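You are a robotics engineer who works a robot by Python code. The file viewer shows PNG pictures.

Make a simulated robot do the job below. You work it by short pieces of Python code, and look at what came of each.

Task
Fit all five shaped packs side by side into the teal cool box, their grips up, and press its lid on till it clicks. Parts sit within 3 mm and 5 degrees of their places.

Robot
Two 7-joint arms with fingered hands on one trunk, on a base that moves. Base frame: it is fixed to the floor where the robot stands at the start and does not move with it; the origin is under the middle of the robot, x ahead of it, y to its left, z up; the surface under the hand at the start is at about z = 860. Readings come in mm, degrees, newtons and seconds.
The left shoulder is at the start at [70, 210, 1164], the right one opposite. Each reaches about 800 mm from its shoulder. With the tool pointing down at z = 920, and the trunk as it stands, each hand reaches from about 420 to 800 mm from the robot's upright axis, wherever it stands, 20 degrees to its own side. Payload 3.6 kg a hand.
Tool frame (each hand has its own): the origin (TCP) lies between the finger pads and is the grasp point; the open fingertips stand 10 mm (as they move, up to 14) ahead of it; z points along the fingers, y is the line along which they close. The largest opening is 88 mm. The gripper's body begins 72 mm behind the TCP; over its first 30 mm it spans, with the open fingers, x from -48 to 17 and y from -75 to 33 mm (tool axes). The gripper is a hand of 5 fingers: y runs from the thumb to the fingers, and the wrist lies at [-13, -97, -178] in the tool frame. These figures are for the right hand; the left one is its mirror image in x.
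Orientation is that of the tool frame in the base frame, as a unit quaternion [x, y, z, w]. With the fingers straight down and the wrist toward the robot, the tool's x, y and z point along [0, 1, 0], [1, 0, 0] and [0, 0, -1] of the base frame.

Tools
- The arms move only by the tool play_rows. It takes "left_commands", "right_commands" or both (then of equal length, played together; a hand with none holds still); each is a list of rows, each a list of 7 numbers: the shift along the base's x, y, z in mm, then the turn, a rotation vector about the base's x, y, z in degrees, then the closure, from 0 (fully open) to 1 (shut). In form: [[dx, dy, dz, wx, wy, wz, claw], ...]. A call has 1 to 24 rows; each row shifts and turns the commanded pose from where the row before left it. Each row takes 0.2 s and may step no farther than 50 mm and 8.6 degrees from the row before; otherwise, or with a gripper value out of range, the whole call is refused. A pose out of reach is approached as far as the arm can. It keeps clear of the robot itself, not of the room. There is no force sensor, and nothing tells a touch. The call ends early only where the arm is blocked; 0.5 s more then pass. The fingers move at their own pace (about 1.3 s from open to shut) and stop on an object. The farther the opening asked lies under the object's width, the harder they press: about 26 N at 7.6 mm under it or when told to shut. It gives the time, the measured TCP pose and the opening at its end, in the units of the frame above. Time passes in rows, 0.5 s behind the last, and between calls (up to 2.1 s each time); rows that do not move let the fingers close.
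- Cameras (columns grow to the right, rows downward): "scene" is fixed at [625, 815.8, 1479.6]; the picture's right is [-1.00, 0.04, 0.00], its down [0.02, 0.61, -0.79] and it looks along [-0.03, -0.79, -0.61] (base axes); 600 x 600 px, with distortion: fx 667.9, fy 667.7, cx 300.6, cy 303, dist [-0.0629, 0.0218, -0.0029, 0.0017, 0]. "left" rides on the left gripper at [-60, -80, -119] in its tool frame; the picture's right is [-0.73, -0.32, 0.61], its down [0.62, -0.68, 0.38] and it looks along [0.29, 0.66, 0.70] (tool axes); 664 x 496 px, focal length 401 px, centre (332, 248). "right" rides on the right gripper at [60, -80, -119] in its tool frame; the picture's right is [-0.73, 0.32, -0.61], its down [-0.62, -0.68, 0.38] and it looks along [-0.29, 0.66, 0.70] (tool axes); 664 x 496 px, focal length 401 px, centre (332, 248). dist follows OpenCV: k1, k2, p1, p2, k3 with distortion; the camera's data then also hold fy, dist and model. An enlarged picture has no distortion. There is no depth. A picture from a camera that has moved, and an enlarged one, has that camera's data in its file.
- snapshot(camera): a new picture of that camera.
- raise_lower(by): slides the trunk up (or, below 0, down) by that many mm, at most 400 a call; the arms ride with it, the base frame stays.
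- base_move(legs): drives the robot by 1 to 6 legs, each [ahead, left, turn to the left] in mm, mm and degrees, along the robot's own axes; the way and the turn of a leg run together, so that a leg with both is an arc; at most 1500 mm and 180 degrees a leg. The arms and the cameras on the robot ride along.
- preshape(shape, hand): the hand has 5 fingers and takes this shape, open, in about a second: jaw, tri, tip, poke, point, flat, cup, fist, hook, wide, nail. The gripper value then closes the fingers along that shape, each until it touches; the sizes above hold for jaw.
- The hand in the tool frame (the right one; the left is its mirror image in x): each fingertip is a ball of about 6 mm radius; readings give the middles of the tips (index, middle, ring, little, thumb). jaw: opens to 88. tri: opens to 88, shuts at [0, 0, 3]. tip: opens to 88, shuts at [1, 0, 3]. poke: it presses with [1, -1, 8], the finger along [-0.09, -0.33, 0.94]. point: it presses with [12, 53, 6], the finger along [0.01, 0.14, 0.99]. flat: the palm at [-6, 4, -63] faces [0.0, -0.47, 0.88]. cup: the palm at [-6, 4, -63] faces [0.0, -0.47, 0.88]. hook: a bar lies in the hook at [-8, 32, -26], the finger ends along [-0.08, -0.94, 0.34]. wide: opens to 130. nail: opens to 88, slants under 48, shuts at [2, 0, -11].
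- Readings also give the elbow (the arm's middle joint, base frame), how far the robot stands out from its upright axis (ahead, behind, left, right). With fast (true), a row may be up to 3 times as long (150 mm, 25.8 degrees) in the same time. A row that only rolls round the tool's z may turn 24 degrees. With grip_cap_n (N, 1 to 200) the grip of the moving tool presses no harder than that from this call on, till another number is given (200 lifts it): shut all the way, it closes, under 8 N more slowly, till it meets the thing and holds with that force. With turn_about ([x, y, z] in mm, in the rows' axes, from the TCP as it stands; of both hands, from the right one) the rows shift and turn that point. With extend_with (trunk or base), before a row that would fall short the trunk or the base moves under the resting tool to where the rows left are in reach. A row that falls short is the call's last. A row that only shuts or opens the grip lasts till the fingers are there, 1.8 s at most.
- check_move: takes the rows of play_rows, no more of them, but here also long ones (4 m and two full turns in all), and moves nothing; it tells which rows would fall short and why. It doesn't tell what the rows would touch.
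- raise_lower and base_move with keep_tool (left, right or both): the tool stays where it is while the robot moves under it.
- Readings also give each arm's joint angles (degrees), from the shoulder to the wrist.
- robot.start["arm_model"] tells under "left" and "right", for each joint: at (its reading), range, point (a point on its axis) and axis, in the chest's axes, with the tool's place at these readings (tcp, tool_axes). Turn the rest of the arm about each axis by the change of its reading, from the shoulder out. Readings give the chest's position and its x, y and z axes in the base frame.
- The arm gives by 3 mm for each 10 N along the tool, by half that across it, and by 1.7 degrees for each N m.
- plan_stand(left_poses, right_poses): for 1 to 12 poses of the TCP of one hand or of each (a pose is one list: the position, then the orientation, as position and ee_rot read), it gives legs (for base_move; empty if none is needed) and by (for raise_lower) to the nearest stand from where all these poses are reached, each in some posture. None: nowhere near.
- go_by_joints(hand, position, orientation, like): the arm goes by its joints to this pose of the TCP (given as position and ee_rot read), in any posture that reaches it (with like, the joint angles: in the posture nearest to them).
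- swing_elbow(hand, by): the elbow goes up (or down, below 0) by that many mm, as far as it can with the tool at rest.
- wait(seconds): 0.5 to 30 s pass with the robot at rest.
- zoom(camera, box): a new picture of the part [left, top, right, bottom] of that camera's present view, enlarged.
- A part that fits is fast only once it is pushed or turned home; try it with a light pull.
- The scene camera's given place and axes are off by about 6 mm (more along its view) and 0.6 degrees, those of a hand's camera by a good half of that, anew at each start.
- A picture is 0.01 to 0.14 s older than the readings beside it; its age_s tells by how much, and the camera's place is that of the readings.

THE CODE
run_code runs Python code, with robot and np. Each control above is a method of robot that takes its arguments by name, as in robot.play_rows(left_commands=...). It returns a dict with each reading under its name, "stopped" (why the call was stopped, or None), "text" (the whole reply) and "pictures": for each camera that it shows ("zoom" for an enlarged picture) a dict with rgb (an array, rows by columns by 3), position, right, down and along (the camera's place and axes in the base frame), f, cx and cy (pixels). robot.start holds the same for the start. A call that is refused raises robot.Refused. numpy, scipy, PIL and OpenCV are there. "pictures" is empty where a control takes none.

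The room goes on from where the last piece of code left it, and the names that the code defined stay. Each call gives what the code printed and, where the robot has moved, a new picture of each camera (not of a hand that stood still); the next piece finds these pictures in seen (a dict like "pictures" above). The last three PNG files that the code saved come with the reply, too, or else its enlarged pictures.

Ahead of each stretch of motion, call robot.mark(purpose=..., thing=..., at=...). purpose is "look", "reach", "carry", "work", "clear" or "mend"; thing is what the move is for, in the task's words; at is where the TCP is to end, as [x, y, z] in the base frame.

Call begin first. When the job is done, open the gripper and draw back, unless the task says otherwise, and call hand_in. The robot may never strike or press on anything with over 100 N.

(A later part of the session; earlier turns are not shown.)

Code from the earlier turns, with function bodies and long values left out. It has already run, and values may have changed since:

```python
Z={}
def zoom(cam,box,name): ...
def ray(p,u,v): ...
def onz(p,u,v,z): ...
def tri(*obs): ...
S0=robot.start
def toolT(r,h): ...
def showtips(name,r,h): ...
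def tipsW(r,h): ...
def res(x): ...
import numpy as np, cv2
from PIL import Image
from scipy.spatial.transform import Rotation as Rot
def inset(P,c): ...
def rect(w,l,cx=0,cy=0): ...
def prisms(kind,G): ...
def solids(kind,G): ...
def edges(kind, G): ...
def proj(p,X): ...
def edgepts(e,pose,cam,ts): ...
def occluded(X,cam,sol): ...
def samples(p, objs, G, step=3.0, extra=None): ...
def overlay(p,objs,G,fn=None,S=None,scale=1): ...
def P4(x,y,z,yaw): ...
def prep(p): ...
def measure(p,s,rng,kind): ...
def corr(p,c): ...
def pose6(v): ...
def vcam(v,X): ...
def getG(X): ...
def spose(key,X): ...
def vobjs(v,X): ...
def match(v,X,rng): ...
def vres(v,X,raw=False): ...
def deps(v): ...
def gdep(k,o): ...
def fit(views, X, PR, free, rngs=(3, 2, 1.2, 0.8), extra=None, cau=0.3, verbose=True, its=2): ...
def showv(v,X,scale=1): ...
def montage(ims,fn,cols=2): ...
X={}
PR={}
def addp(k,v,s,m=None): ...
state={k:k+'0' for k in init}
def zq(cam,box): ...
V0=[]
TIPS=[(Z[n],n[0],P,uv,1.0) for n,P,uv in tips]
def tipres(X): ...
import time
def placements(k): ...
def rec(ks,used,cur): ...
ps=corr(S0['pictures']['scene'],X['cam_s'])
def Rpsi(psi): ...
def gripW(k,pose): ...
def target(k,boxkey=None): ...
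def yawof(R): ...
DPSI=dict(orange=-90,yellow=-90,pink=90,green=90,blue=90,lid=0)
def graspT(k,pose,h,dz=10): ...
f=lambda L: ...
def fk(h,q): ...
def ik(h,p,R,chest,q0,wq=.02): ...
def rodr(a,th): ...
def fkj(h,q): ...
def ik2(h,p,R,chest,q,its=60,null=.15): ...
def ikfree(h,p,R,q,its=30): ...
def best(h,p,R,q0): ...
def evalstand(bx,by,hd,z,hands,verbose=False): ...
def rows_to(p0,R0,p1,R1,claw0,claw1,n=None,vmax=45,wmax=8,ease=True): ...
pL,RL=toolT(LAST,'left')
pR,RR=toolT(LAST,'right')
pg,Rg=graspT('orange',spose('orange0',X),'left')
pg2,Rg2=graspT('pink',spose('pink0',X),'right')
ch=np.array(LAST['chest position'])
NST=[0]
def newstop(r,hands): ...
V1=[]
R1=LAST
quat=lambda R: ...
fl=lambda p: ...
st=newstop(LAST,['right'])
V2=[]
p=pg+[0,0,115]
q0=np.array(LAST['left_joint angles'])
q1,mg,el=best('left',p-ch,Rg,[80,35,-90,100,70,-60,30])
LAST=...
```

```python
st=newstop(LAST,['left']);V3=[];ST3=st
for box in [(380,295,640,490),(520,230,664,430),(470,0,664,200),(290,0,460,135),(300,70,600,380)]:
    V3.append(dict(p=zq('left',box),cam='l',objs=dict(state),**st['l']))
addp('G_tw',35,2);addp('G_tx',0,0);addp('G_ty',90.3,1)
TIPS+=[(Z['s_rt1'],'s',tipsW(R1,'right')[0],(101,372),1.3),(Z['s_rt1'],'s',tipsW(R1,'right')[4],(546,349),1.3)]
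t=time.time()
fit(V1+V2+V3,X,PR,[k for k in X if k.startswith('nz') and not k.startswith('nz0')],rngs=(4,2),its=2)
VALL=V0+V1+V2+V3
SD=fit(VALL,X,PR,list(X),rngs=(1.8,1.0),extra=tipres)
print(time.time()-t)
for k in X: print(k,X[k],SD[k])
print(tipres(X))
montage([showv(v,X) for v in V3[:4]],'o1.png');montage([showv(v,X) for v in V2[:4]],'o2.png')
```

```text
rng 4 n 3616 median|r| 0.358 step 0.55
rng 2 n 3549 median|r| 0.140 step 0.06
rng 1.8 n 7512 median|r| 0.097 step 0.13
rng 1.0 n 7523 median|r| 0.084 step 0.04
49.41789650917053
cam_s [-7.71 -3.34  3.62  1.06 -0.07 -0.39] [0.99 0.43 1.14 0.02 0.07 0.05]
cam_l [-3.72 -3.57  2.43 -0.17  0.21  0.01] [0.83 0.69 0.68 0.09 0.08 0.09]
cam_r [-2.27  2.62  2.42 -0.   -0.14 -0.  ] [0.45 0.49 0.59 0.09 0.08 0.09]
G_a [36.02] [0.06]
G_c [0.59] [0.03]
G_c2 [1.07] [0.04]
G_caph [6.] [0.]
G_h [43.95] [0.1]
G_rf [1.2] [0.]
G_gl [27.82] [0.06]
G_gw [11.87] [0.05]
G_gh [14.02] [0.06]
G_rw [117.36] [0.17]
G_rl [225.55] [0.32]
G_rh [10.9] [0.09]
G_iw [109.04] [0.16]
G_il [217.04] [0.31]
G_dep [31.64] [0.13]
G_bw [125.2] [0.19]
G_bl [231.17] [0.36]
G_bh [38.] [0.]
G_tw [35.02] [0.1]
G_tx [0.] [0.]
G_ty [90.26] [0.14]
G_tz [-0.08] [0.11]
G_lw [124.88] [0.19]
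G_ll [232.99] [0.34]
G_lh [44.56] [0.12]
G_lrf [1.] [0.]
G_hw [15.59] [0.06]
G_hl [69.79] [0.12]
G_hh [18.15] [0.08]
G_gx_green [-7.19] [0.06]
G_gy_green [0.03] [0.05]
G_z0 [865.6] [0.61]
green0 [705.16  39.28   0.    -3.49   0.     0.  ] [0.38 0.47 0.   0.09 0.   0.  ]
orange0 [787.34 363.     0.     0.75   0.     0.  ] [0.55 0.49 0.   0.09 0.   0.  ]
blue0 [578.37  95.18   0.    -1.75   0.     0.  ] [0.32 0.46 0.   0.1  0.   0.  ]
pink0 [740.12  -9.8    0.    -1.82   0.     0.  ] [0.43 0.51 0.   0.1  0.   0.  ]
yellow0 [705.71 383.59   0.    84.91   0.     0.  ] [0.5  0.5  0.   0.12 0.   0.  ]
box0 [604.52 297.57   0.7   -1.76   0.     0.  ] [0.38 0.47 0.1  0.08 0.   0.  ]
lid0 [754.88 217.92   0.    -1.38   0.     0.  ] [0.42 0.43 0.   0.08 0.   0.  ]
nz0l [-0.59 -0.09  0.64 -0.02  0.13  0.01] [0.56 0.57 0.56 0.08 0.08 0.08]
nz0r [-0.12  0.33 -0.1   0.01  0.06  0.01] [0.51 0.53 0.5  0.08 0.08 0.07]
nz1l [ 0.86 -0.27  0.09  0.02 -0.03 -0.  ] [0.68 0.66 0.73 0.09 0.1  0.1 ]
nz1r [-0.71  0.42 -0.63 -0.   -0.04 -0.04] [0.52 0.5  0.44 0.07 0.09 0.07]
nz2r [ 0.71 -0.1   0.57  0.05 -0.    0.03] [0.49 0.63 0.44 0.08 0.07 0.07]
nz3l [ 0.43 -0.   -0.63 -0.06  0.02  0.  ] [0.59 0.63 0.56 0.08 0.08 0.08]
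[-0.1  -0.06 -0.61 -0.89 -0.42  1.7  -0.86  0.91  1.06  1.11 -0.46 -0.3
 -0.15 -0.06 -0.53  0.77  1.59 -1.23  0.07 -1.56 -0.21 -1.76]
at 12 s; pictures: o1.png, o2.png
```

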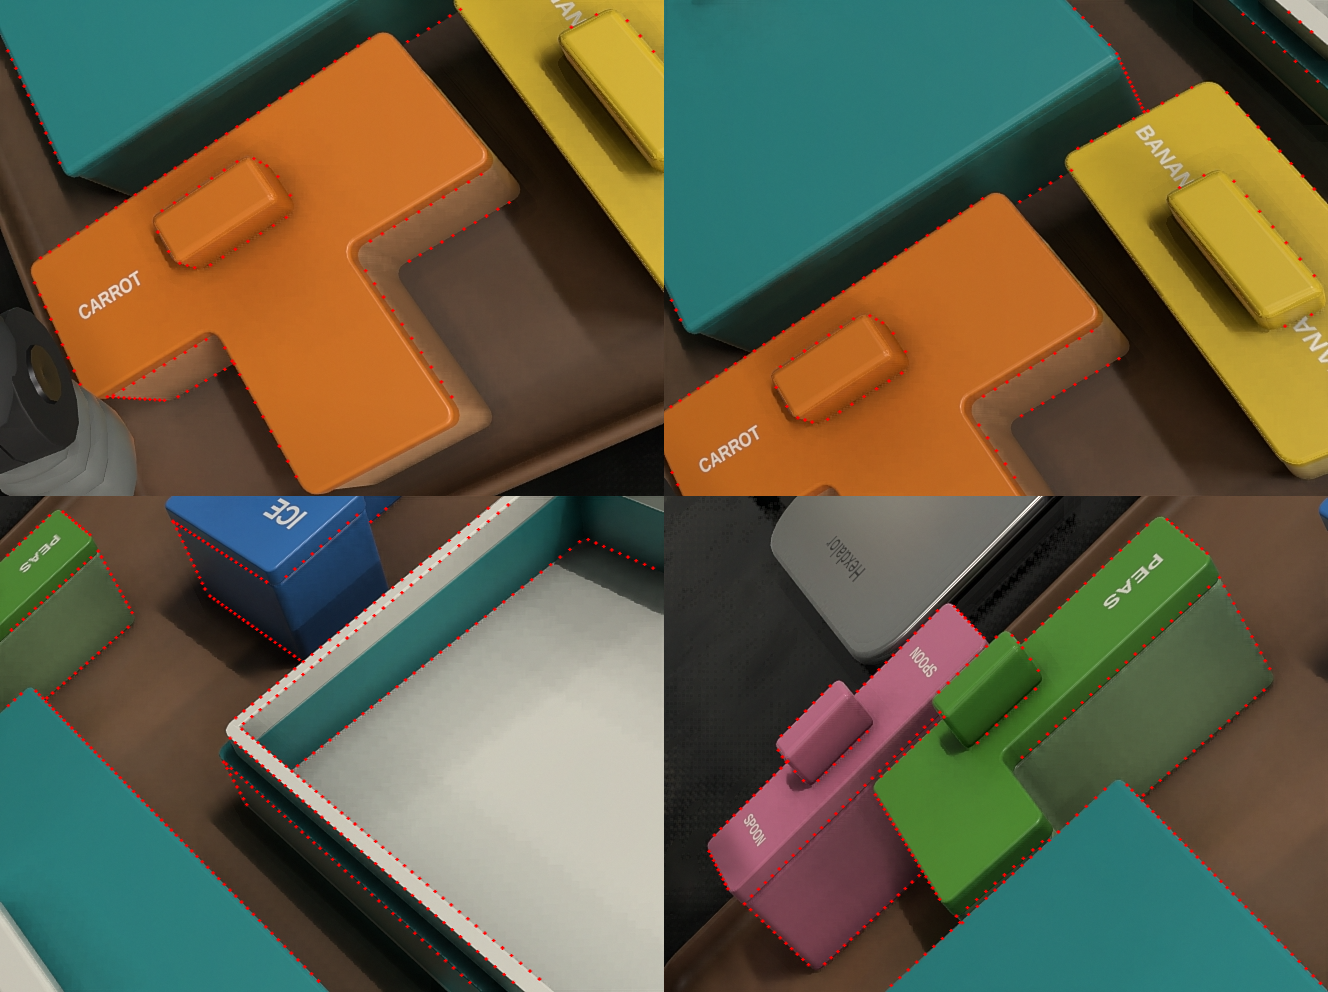

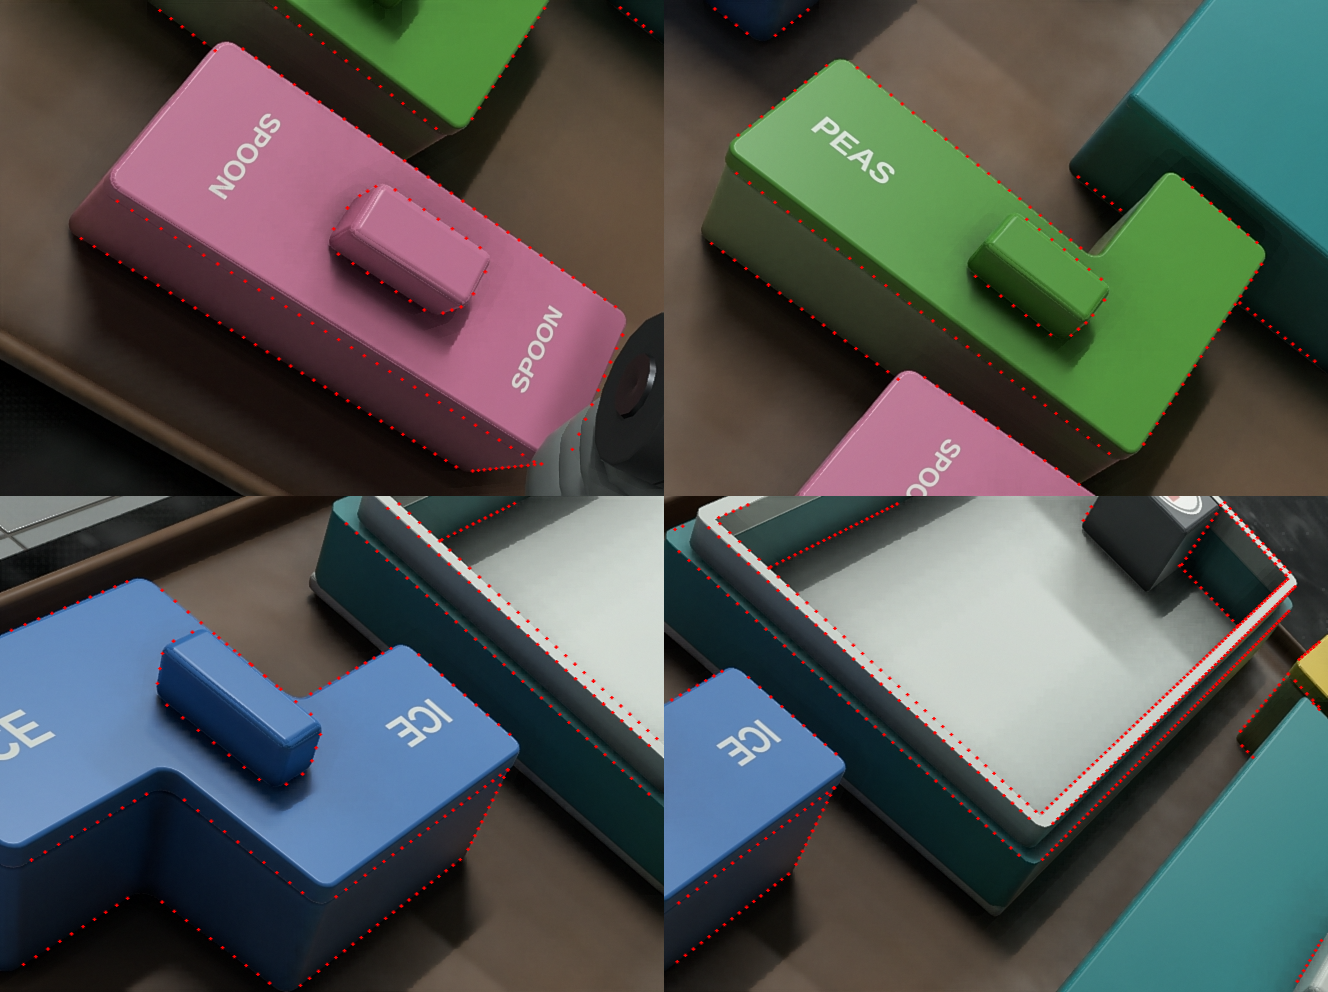

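```python
CMD={'left':(pg+[0,0,115],Rg.copy(),0.),'right':(pg2+[0,0,110],Rg2.copy(),0.)}
def brief(r,hs=('left','right')):
    print('t',r['t'],'stopped',r['stopped'],'chest',r['chest position'])
    for h in hs:
        p,R=toolT(r,h);print(h,p,'psi %.2f'%yawof(R@np.array([[0,1,0],[1,0,0],[0,0,-1.]])),'z axis',(R[:,2]*57.3)[:2],'open',r[h+'_opening'],'cmd',CMD[h][0],'q',r[h+'_joint angles'],'el',r[h+'_elbow']);print('   tips',r[h+'_fingertips'])
def play(left=None,right=None,**kw):
    global LAST
    a={}
    n=max(len(left or []),len(right or []))
    for h,rows in(('left',left),('right',right)):
        if rows: a[h+'_commands']=rows+[[0,0,0,0,0,0,rows[-1][6]]]*(n-len(rows))
    r=robot.play_rows(**a,**kw);LAST=r
    for h,rows in(('left',left),('right',right)):
        if rows:
            p,R,c=CMD[h]
            for w in rows: p=p+w[:3];R=Rot.from_rotvec(np.radians(w[3:6])).as_matrix()@R
            CMD[h]=(p,R,rows[-1][6])
    if r['stopped'] or 'short' in r['text']: print(r['text'])
    brief(r,[h for h,rows in(('left',left),('right',right)) if rows]);return r
def prof(n):
    s=np.linspace(0,1,n+1);e=s*s*(3-2*s);return np.diff(.35*s+.65*e)
def goto(h,p1,R1,claw,n,frm=None,clawfrac=1.):
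    p0,R0,c0=frm or CMD[h];w=np.degrees(Rot.from_matrix(R1@R0.T).as_rotvec());d=np.array(p1)-p0
    return [[*map(float,d*f),*map(float,w*f),float(c0+(claw-c0)*min(1,(i+1)/n/clawfrac))] for i,f in enumerate(prof(n))]
pg,Rg=graspT('orange',spose('orange0',X),'left',dz=10.5)
r=play(left=goto('left',pg+[0,0,24],Rg,.65,5,clawfrac=.6));print(pg)
```

```text
t 14.8 stopped None chest [179.2, 277.3, 1160.6]
left [786.  360.5 943.8] psi -89.20 z axis [ 0.   -0.11] open 29.2 cmd [785.34 362.97 944.05] q [95.2, 24.3, -109.3, 58.6, 138.6, -60.7, -70.1] el [539.6, 587.7, 1179.0]
   tips [[-7.2, 20.4, 3.1], [7.2, 22.6, 3.1], [20.9, -5.7, -45.4], [30.7, -7.0, -52.4], [0.0, -22.7, 2.9]]
[785.34 362.97 920.05]
at 15 s; pictures: scene, left
```

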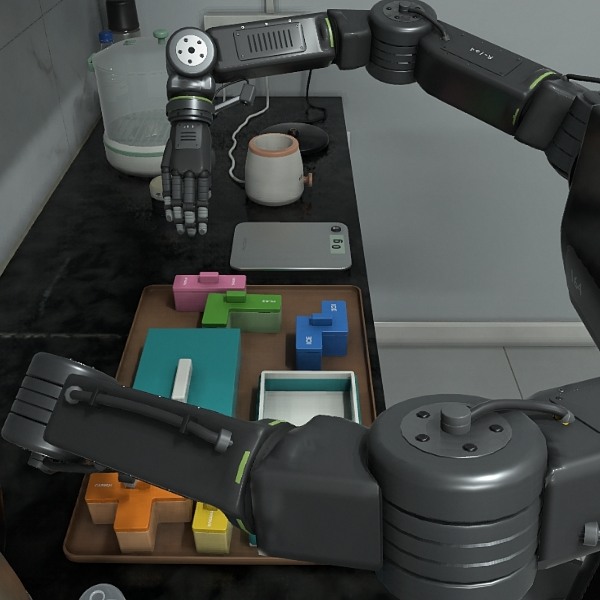

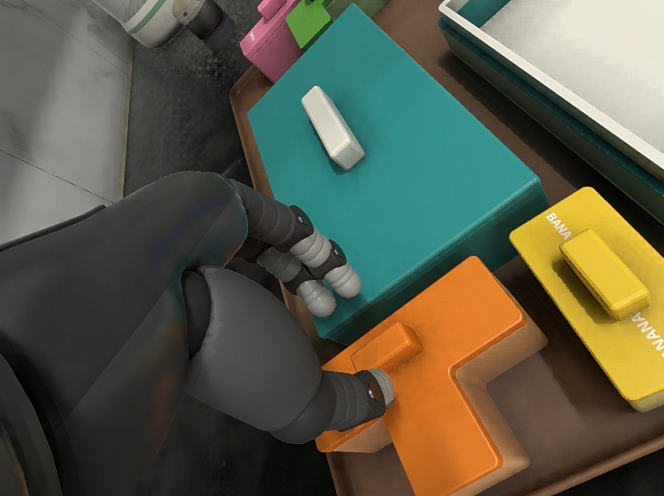

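```python
def truetool(r,h,st):
    p,R=toolT(r,h);n=X[st[h[0]]['nz']];return p+n[:3],Rot.from_rotvec(np.radians(n[3:])).as_matrix()@R
def psiof(R): return yawof(R@np.array([[0,1,0],[1,0,0],[0,0,-1.]]))
def graspT(k,pose,h,dz=10.5):
    R=Rpsi(yawof(pose[0])+DPSI[k]);return gripW(k,pose)+[0,0,dz],R
def locate(h,boxes,free=(),rngs=(3,1.5,.9),sboxes=(),only=None):
    st=newstop(LAST,[h]);V=[dict(p=zq(h,b),cam=h[0],objs=dict(state),only=only,**st[h[0]]) for b in boxes]
    V+=[dict(p=zq('scene',b),cam='s',objs=dict(state),only=only) for b in sboxes]
    SD=fit(V,X,PR,[st[h[0]]['nz']]+list(free),rngs=rngs)
    for k in SD: print(k,X[k],SD[k])
    p,R=truetool(LAST,h,st);print('true tool',p,'psi %.2f'%psiof(R),'minus cmd',p-CMD[h][0])
    return V,st,p,R
V4,st,pt,Rt=locate('left',[(310,245,570,496),(490,170,664,420),(420,0,664,220),(230,0,480,200)])
pg,Rg=graspT('orange',spose('orange0',X),'left');print(pg,psiof(Rg))
montage([showv(v,X) for v in V4],'o1.png')
```

```text
rng 3 n 877 median|r| 0.110 step 0.29
rng 1.5 n 868 median|r| 0.082 step 0.02
rng 0.9 n 866 median|r| 0.066 step 0.01
nz4l [-0.69  0.01 -1.55 -0.08 -0.09  0.02] [0.04 0.04 0.07 0.01 0.04 0.01]
true tool [785.31 360.51 942.25] psi -89.18 minus cmd [-0.03 -2.46 -1.8 ]
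[787.34 363.   920.05] -89.2500857371183
at 15 s; pictures: o1.png
```

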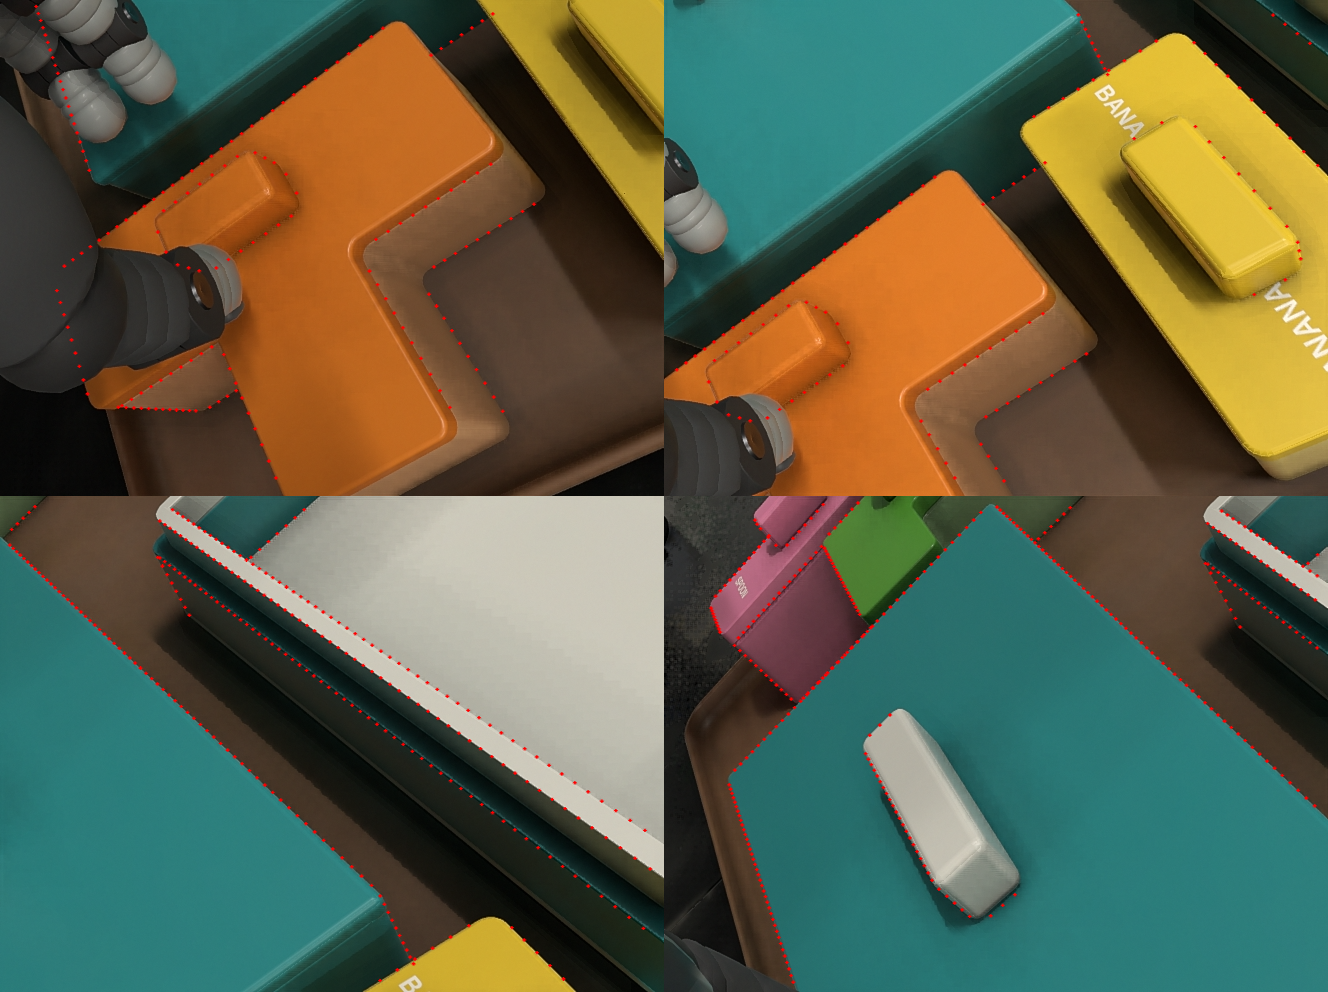

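```python
tgt=CMD['left'][0]+(pg-pt)+[0,-.4,0]
r=play(left=goto('left',tgt,CMD['left'][1],.65,3)+[[0,0,0,0,0,0,.65],[0,0,0,0,0,0,1.0]])
```

```text
t 17.6 stopped None chest [179.5, 277.4, 1160.6]
left [788.1 364.6 922. ] psi -89.20 z axis [ 0.   -0.11] open 5.2 cmd [787.37 365.06 921.85] q [92.4, 23.9, -108.6, 56.8, 137.9, -60.1, -72.0] el [538.4, 584.5, 1164.1]
   tips [[-9.4, 9.9, 3.6], [10.1, 9.7, 2.8], [20.0, -6.2, -51.6], [30.3, -6.7, -56.1], [-0.5, -8.5, 2.1]]
at 18 s; pictures: scene, left
```

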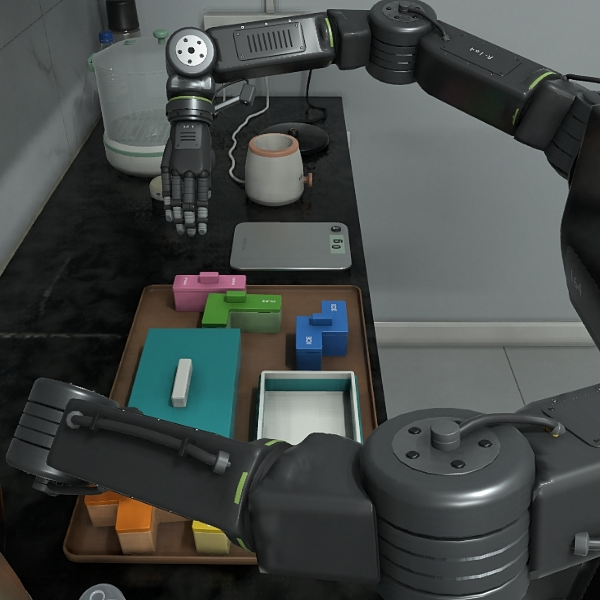

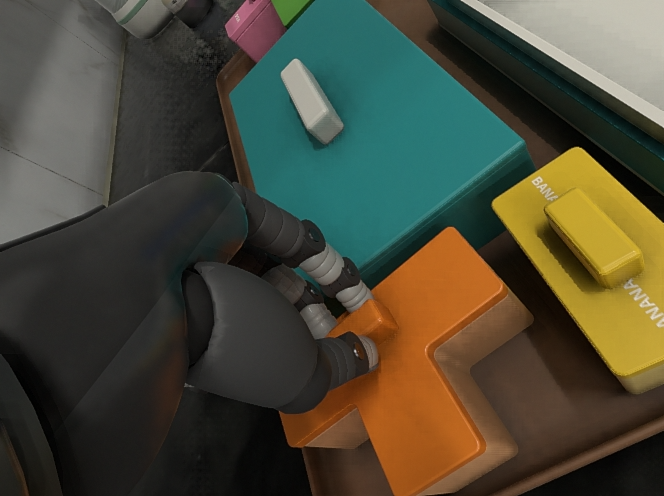

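```python
def newstate(k,pose,sig):
    R,t=pose;n=1
    while k+str(n) in X: n+=1
    key=k+str(n);yaw=yawof(R);w=np.degrees(Rot.from_matrix(R@Rot.from_euler('z',-yaw,degrees=True).as_matrix()).as_rotvec())
    addp(key,[*t,yaw,w[0],w[1]],sig);state[k]=key;return key
key=newstate('orange',spose('orange0',X),[3,3,3,3,3,3])
V5,st,pt,Rt=locate('left',[(270,215,550,496),(470,130,664,400),(420,0,664,200),(220,0,480,200)],free=[key])
print(spose('orange0',X)[1])
Z['g']=zq('left',(290,260,420,390));showtips('g',LAST,'left')
montage([showv(V5[0],X),zq('left',(290,270,420,380))['rgb']],'o1.png')
```

```text
rng 3 n 704 median|r| 0.109 step 0.24
rng 1.5 n 697 median|r| 0.104 step 0.01
rng 0.9 n 693 median|r| 0.100 step 0.01
nz5l [-0.06  0.44  0.6   0.06 -0.06  0.09] [0.05 0.07 0.15 0.02 0.05 0.01]
orange1 [787.81 363.86 909.32   2.93  -0.33  -0.16] [0.13 0.16 0.27 0.11 0.17 0.16]
true tool [788.04 365.04 922.6 ] psi -89.11 minus cmd [ 0.67 -0.01  0.75]
[787.34 363.   909.55]
at 18 s; pictures: g.png, o1.png
```

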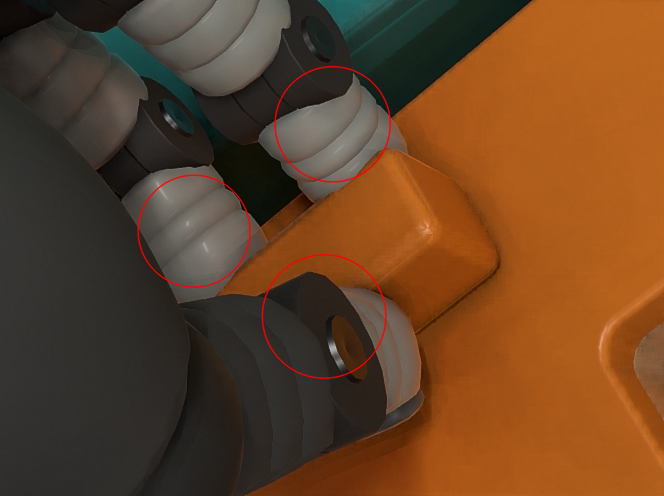

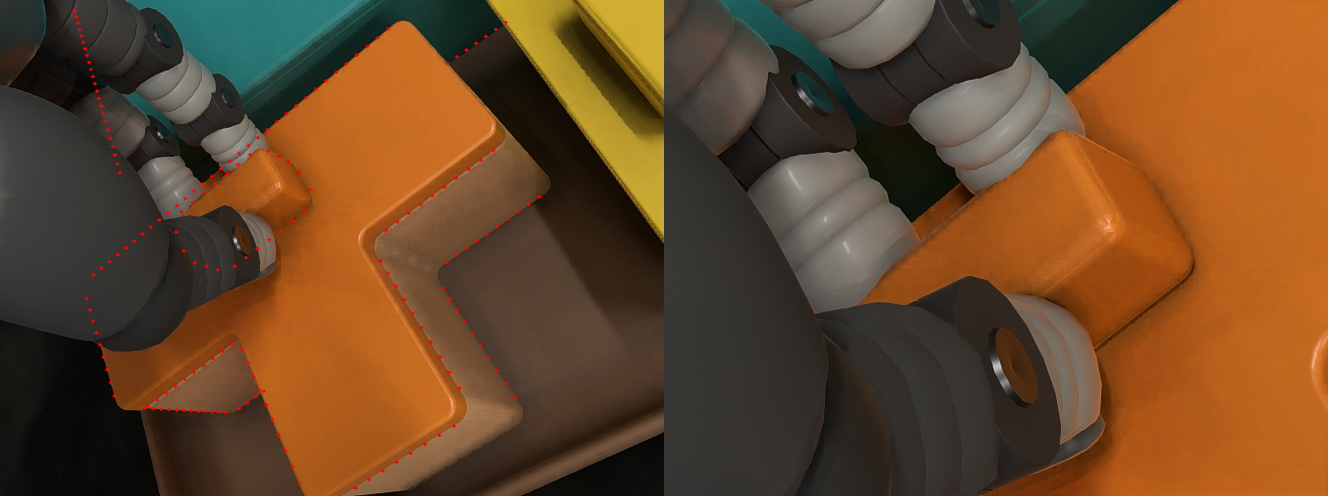

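```python
def inhand(k,pt,Rt):
    R,t=spose(state[k],X);return Rt.T@R,Rt.T@(t-pt)
def toolfor(pose,ih):
    Rt=pose[0]@ih[0].T;return pose[1]-Rt@ih[1],Rt
IH=inhand('orange',pt,Rt);print(IH[1])
pp,Rp=toolfor(target('orange'),IH)
robot.mark(purpose='carry',thing='orange carrot pack',at=fl(pp))
r=play(left=goto('left',CMD['left'][0]+[0,0,70],CMD['left'][1],1,4))
def held(k,h,IH,sig=[3,3,3,3,3,3]):
    p,R=toolT(LAST,h);return newstate(k,(R@IH[0],p+R@IH[1]),sig)
key=held('orange','left',IH)
V6,st,pt,Rt=locate('left',[(270,215,550,496),(470,130,664,400),(420,0,664,200),(220,0,480,200)],free=[key])
IH2=inhand('orange',pt,Rt);print(IH2[1],np.degrees(Rot.from_matrix(IH2[0]@IH[0].T).as_rotvec()))
montage([showv(v,X) for v in V6],'o1.png')
```

```text
[-0.26  1.17 13.28]
t 19.0 stopped None chest [179.1, 276.6, 1163.8]
left [788.1 366.5 991.8] psi -89.20 z axis [ 0.   -0.11] open 4.3 cmd [787.37 365.06 991.85] q [98.9, 25.1, -107.1, 58.6, 138.0, -65.1, -67.4] el [533.5, 592.9, 1198.6]
   tips [[-9.2, 7.5, 3.6], [10.1, 9.7, 2.8], [21.1, -3.8, -54.5], [31.3, -5.1, -58.9], [0.7, -8.7, 1.9]]
rng 3 n 1049 median|r| 0.090 step 0.45
rng 1.5 n 1091 median|r| 0.083 step 0.98
rng 0.9 n 1087 median|r| 0.070 step 0.04
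nz6l [ 0.42  0.19  0.03 -0.05  0.03  0.02] [0.07 0.06 0.14 0.02 0.03 0.01]
orange2 [788.   365.81 978.85  -3.29  -0.77  -0.38] [0.15 0.18 0.31 0.14 0.22 0.17]
true tool [788.52 366.69 991.83] psi -89.17 minus cmd [ 1.15  1.64 -0.02]
[-0.53  0.83 12.99] [-0.3   0.35  6.16]
at 19 s; pictures: scene, left, o1.png
```

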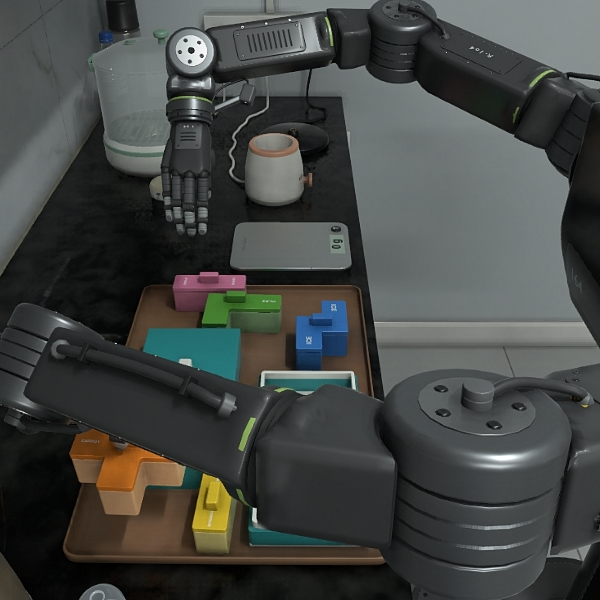

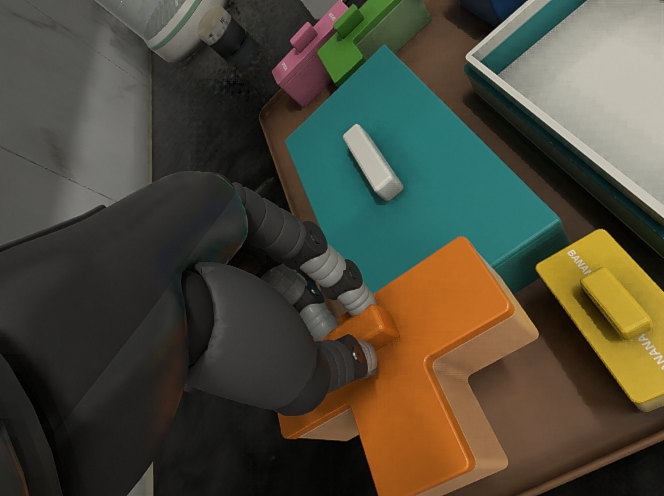

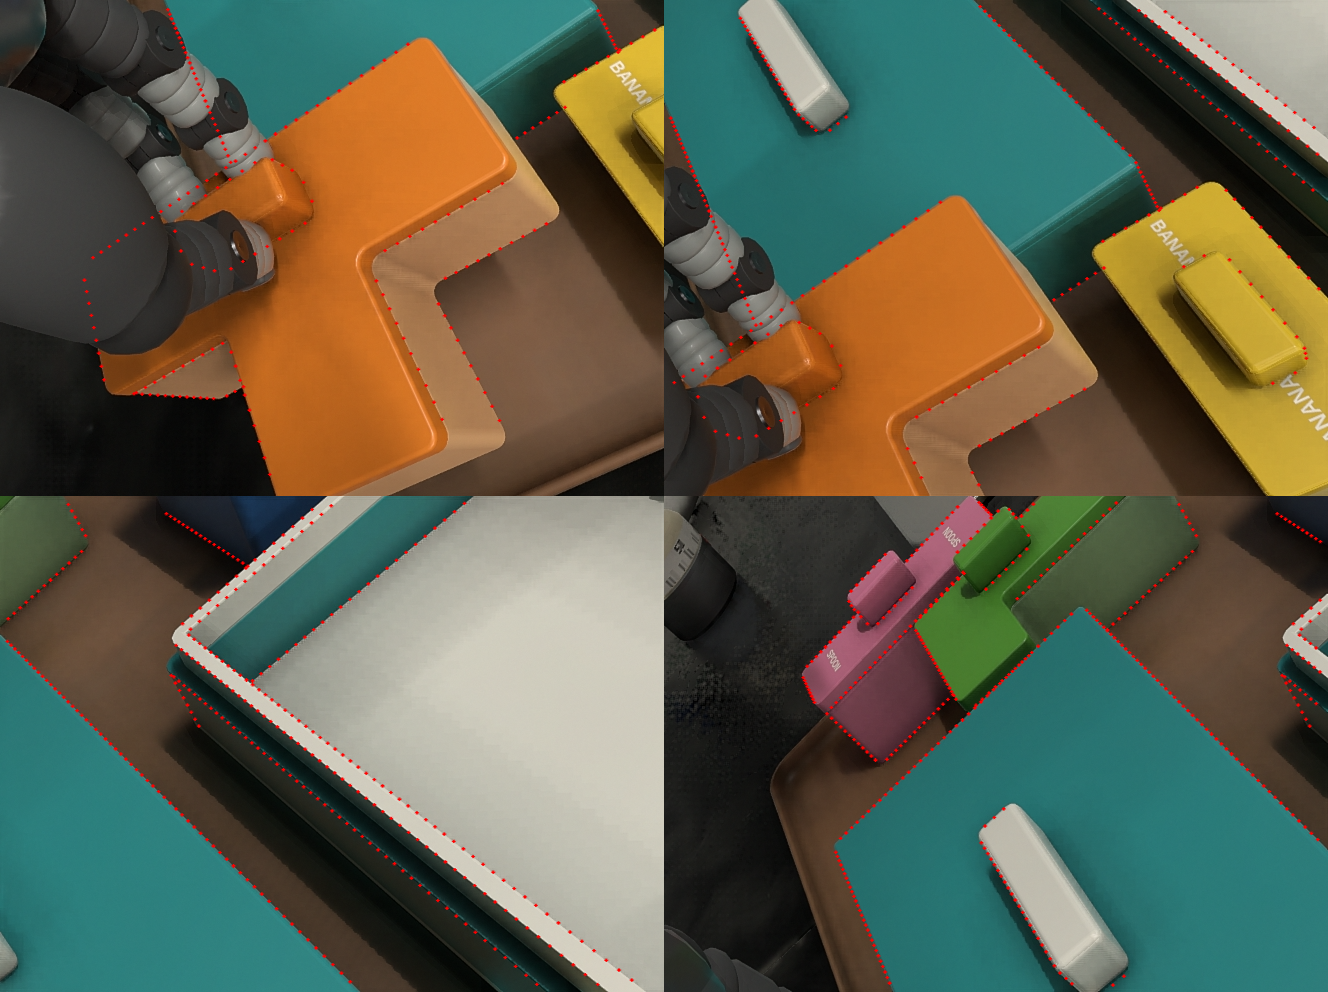

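```python
IH=IH2
def shifted(pose,d,boxkey=None):
    Rb=spose(boxkey or state['box'],X)[0];return pose[0],pose[1]+Rb@np.array(d,float)
def carry_rows(h,p1,R1,claw,n,ztop=None,drop_from=.55,move_end=.8,rise_end=.0,move_start=0.,frm=None,claw_end=1.):
    p0,R0,c0=frm or CMD[h];w=Rot.from_matrix(R1@R0.T).as_rotvec();ztop=p0[2] if ztop is None else ztop
    sm=lambda s:(lambda u:.3*u+.7*u*u*(3-2*u))(np.clip(s,0,1))
    rows=[];pp,ff=np.array(p0),0
    for i in range(1,n+1):
        s=i/n;f=sm((s-move_start)/(move_end-move_start));p=p0+(np.array(p1)-p0)*f
        p[2]=p0[2]+(ztop-p0[2])*(sm(s/rise_end) if rise_end else 1)+(p1[2]-ztop)*sm((s-drop_from)/(1-drop_from))
        rows.append([*map(float,p-pp),*map(float,np.degrees(w)*(f-ff)),float(c0+(claw-c0)*min(1,s/claw_end))]);pp,ff=p,f
    return rows
pp,Rp=toolfor(shifted(target('orange'),[-3,0,38]),IH);print(pp,psiof(Rp),Rp[:,2]*57.3)
rows=carry_rows('left',pp,Rp,1,16,drop_from=.7,move_end=.85)
print(np.array(rows).round(1))
c=robot.check_move(left_commands=rows+[[0,0,-38,0,0,0,1]]);print(c['text'])
```

```text
[636.26 279.14 967.6 ] 2.3601625053210054 [ -0.59  -0.42 -57.3 ]
[[ -5.   -2.8   0.    0.    0.    3.    1. ]
 [ -7.9  -4.5   0.    0.    0.    4.8   1. ]
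 [-10.3  -5.9   0.    0.    0.1   6.3   1. ]
 [-12.2  -7.    0.    0.    0.1   7.4   1. ]
 [-13.6  -7.8   0.    0.    0.1   8.3   1. ]
 [-14.6  -8.3   0.    0.    0.1   8.8   1. ]
 [-15.   -8.5   0.    0.    0.1   9.1   1. ]
 [-14.9  -8.4   0.    0.    0.1   9.    1. ]
 [-14.3  -8.1   0.    0.    0.1   8.6   1. ]
 [-13.1  -7.5   0.    0.    0.1   8.    1. ]
 [-11.5  -6.6   0.    0.    0.1   7.    1. ]
 [ -9.4  -5.3  -2.5   0.    0.    5.7   1. ]
 [ -6.8  -3.9  -5.6   0.    0.    4.1   1. ]
 [ -2.6  -1.5  -6.7   0.    0.    1.6   1. ]
 [  0.    0.   -6.    0.    0.    0.    1. ]
 [  0.    0.   -3.4   0.    0.    0.    1. ]]
every row is in reach
left fingertips at the last pose, as now bent (base frame): [[645.0, 270.0, 927.0], [646.0, 289.0, 927.0], [632.0, 300.0, 985.0], [631.0, 310.0, 989.0], [627.0, 280.0, 928.0]]
at 19 s; pictures: scene
```

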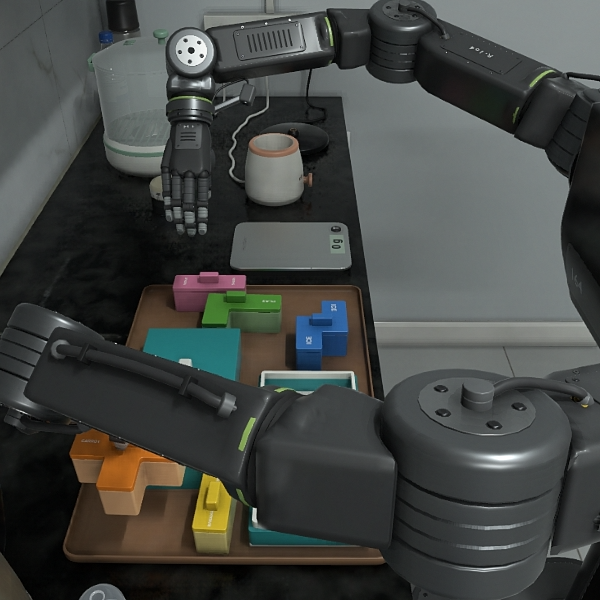

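```python
rows=carry_rows('left',pp,Rp,1,18,drop_from=.7,move_end=.85)
r=play(left=rows)
```

```text
t 23.2 stopped None chest [178.6, 276.4, 1163.4]
left [636.3 278.5 966.6] psi 2.27 z axis [-0.48 -0.33] open 4.8 cmd [636.26 279.14 967.6 ] q [120.6, 13.6, -123.4, 119.4, 66.2, -64.6, 115.3] el [514.3, 534.3, 1303.7]
   tips [[-5.6, 10.1, 4.2], [10.1, 9.7, 2.8], [21.1, -3.8, -54.5], [31.3, -5.1, -58.9], [1.9, -9.3, 1.8]]
at 23 s; pictures: scene, left
```

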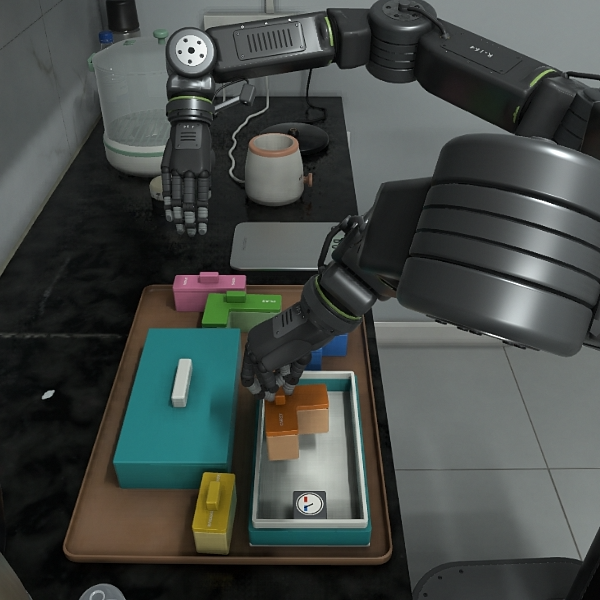

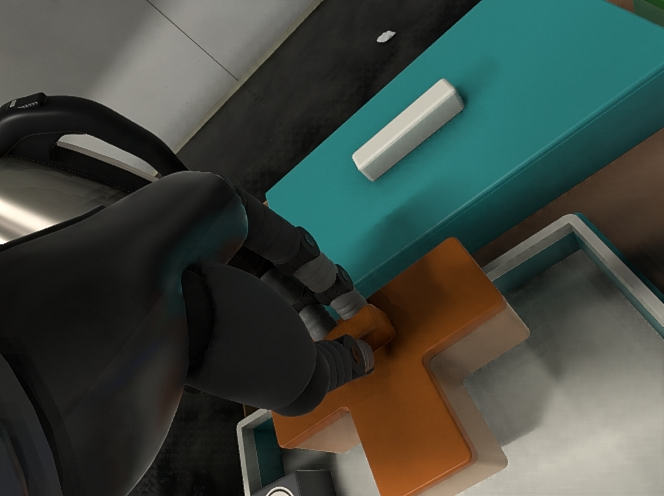

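```python
def relbox(k):
    R,t=spose(state[k],X);Rg_,tg=target(k);Rb=spose(state['box'],X)[0]
    d=Rb.T@(t-tg);w=np.degrees(Rot.from_matrix(R@Rg_.T).as_rotvec());print(k,'off target',d,'rot',w);return d,w
key=held('orange','left',IH)
V7,st,pt,Rt=locate('left',[(260,225,550,496),(470,190,664,400),(200,380,360,496),(340,30,600,250)],free=[key],sboxes=[(245,365,365,485)],rngs=(4,3,1.5,.9))
IH2=inhand('orange',pt,Rt);print(IH2[1],np.degrees(Rot.from_matrix(IH2[0]@IH[0].T).as_rotvec()));relbox('orange')
montage([showv(v,X) for v in V7[:3]+V7[4:]],'o1.png')
```

```text
rng 4 n 1076 median|r| 0.670 step 1.04
rng 3 n 1072 median|r| 0.247 step 0.44
rng 1.5 n 1073 median|r| 0.128 step 0.09
rng 0.9 n 1064 median|r| 0.107 step 0.05
nz7l [ 1.12  0.06 -0.15 -0.07  0.04 -0.08] [0.05 0.11 0.11 0.06 0.05 0.03]
orange3 [636.9  280.49 954.22  92.51   2.34   1.81] [0.07 0.12 0.12 0.09 0.12 0.15]
true tool [637.42 278.56 966.45] psi 2.19 minus cmd [ 1.16 -0.58 -1.15]
[ 2.03 -0.32 12.22] [ 1.67  2.41 -4.48]
orange off target [-3.13  1.93 37.61] rot [2.4  1.73 4.26]
at 23 s; pictures: o1.png
```

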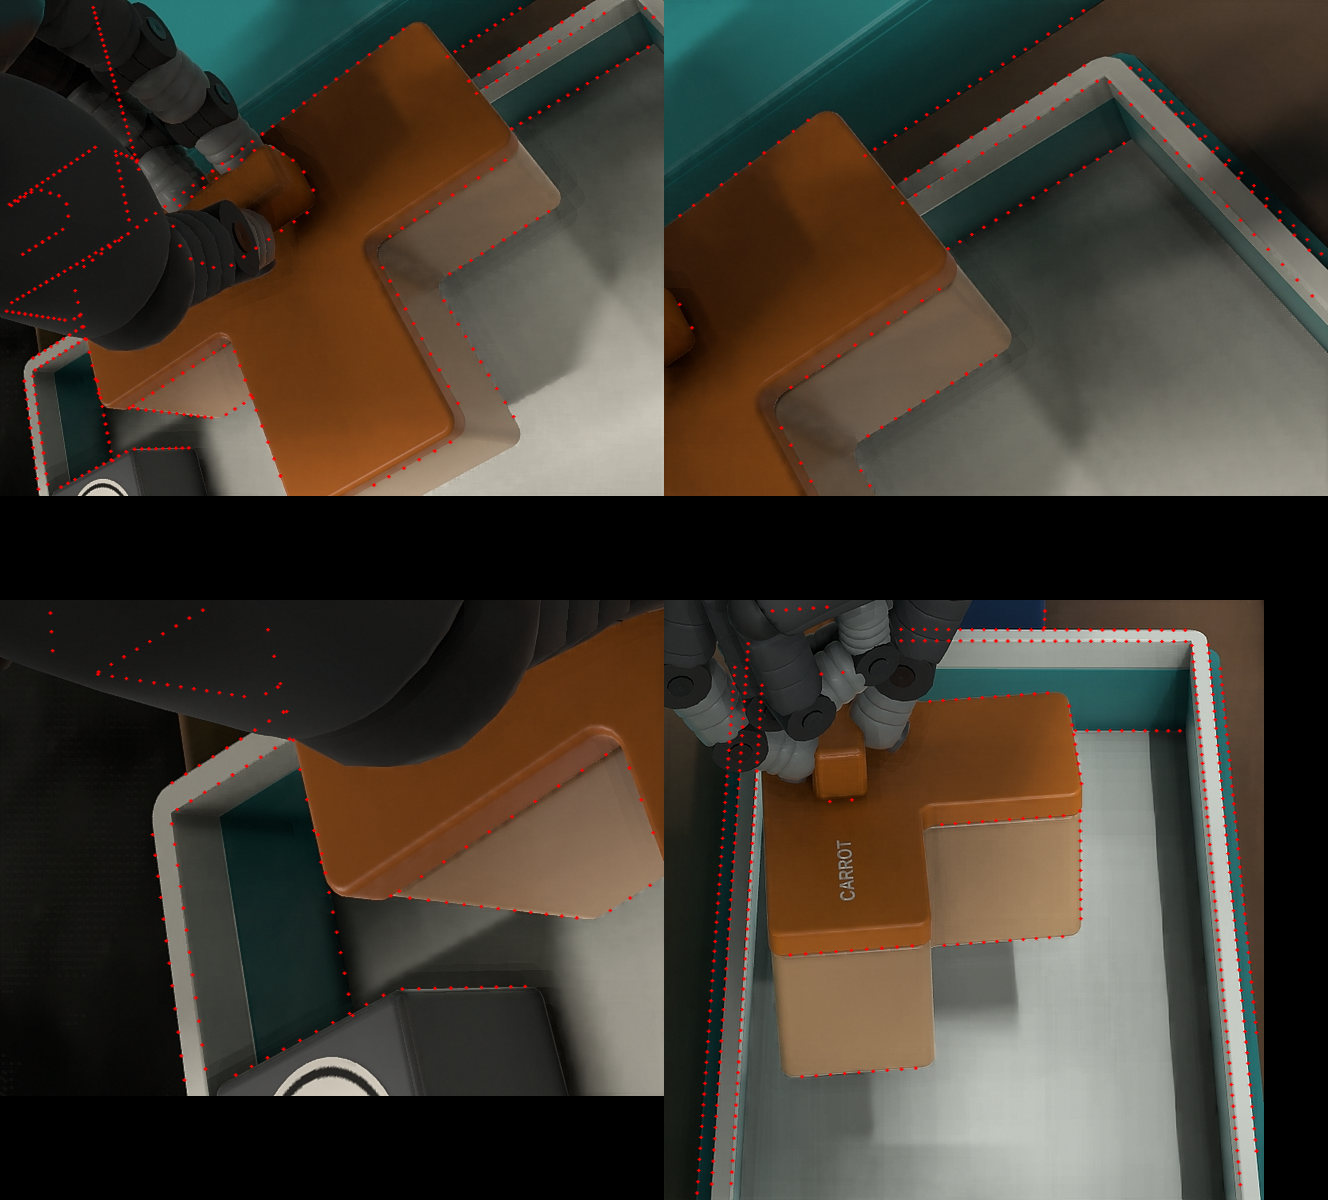

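```python
IH=IH2
def cmdfor(h,pose,IH,pt,Rt):
    p,R=toolfor(pose,IH);return CMD[h][0]+(p-pt),R@Rt.T@CMD[h][1]
p1,R1_=cmdfor('left',shifted(target('orange'),[-3.5,0,35],),IH,pt,Rt)
p2,_=cmdfor('left',shifted(target('orange'),[-3.5,0,4]),IH,pt,Rt)
r=play(left=goto('left',p1,R1_,1,2)+goto('left',p2,R1_,1,5,frm=(p1,R1_,1)))
key=held('orange','left',IH)
LB=[(260,225,550,496),(470,150,664,400),(200,380,360,496),(340,0,600,220)]
V8,st,pt,Rt=locate('left',LB,free=[key],sboxes=[(245,365,365,485)],rngs=(4,3,1.5,.9))
IH2=inhand('orange',pt,Rt);print(IH2[1],np.degrees(Rot.from_matrix(IH2[0]@IH[0].T).as_rotvec()));relbox('orange')
montage([showv(v,X) for v in V8[:3]+V8[4:]],'o1.png')
```

```text
t 25.1 stopped None chest [178.5, 276.4, 1163.4]
left [635.8 278.8 933.4] psi -2.00 z axis [ 0.92 -2.93] open 4.8 cmd [635.34 277.71 934.06] q [115.2, 15.1, -125.8, 121.2, 54.3, -62.4, 118.9] el [527.8, 542.9, 1274.6]
   tips [[-4.9, 8.7, 3.7], [11.0, 9.8, 2.8], [21.1, -3.8, -54.5], [31.3, -5.1, -58.9], [3.2, -9.5, 1.5]]
rng 4 n 1086 median|r| 0.335 step 0.28
rng 3 n 1065 median|r| 0.138 step 0.02
rng 1.5 n 1058 median|r| 0.111 step 0.03
rng 0.9 n 1051 median|r| 0.108 step 0.00
nz8l [ 0.82 -1.35 -0.88 -0.03  0.06 -0.04] [0.05 0.09 0.11 0.06 0.05 0.04]
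orange4 [636.4  279.26 920.64  87.31  -0.28   0.24] [0.07 0.1  0.12 0.09 0.12 0.13]
true tool [636.62 277.45 932.52] psi -2.04 minus cmd [ 1.28 -0.26 -1.54]
[ 2.4  -0.49 11.77] [ 0.06 -0.16  0.96]
orange off target [-3.6   0.69  4.03] rot [-0.28  0.24 -0.94]
at 25 s; pictures: scene, left, o1.png
```

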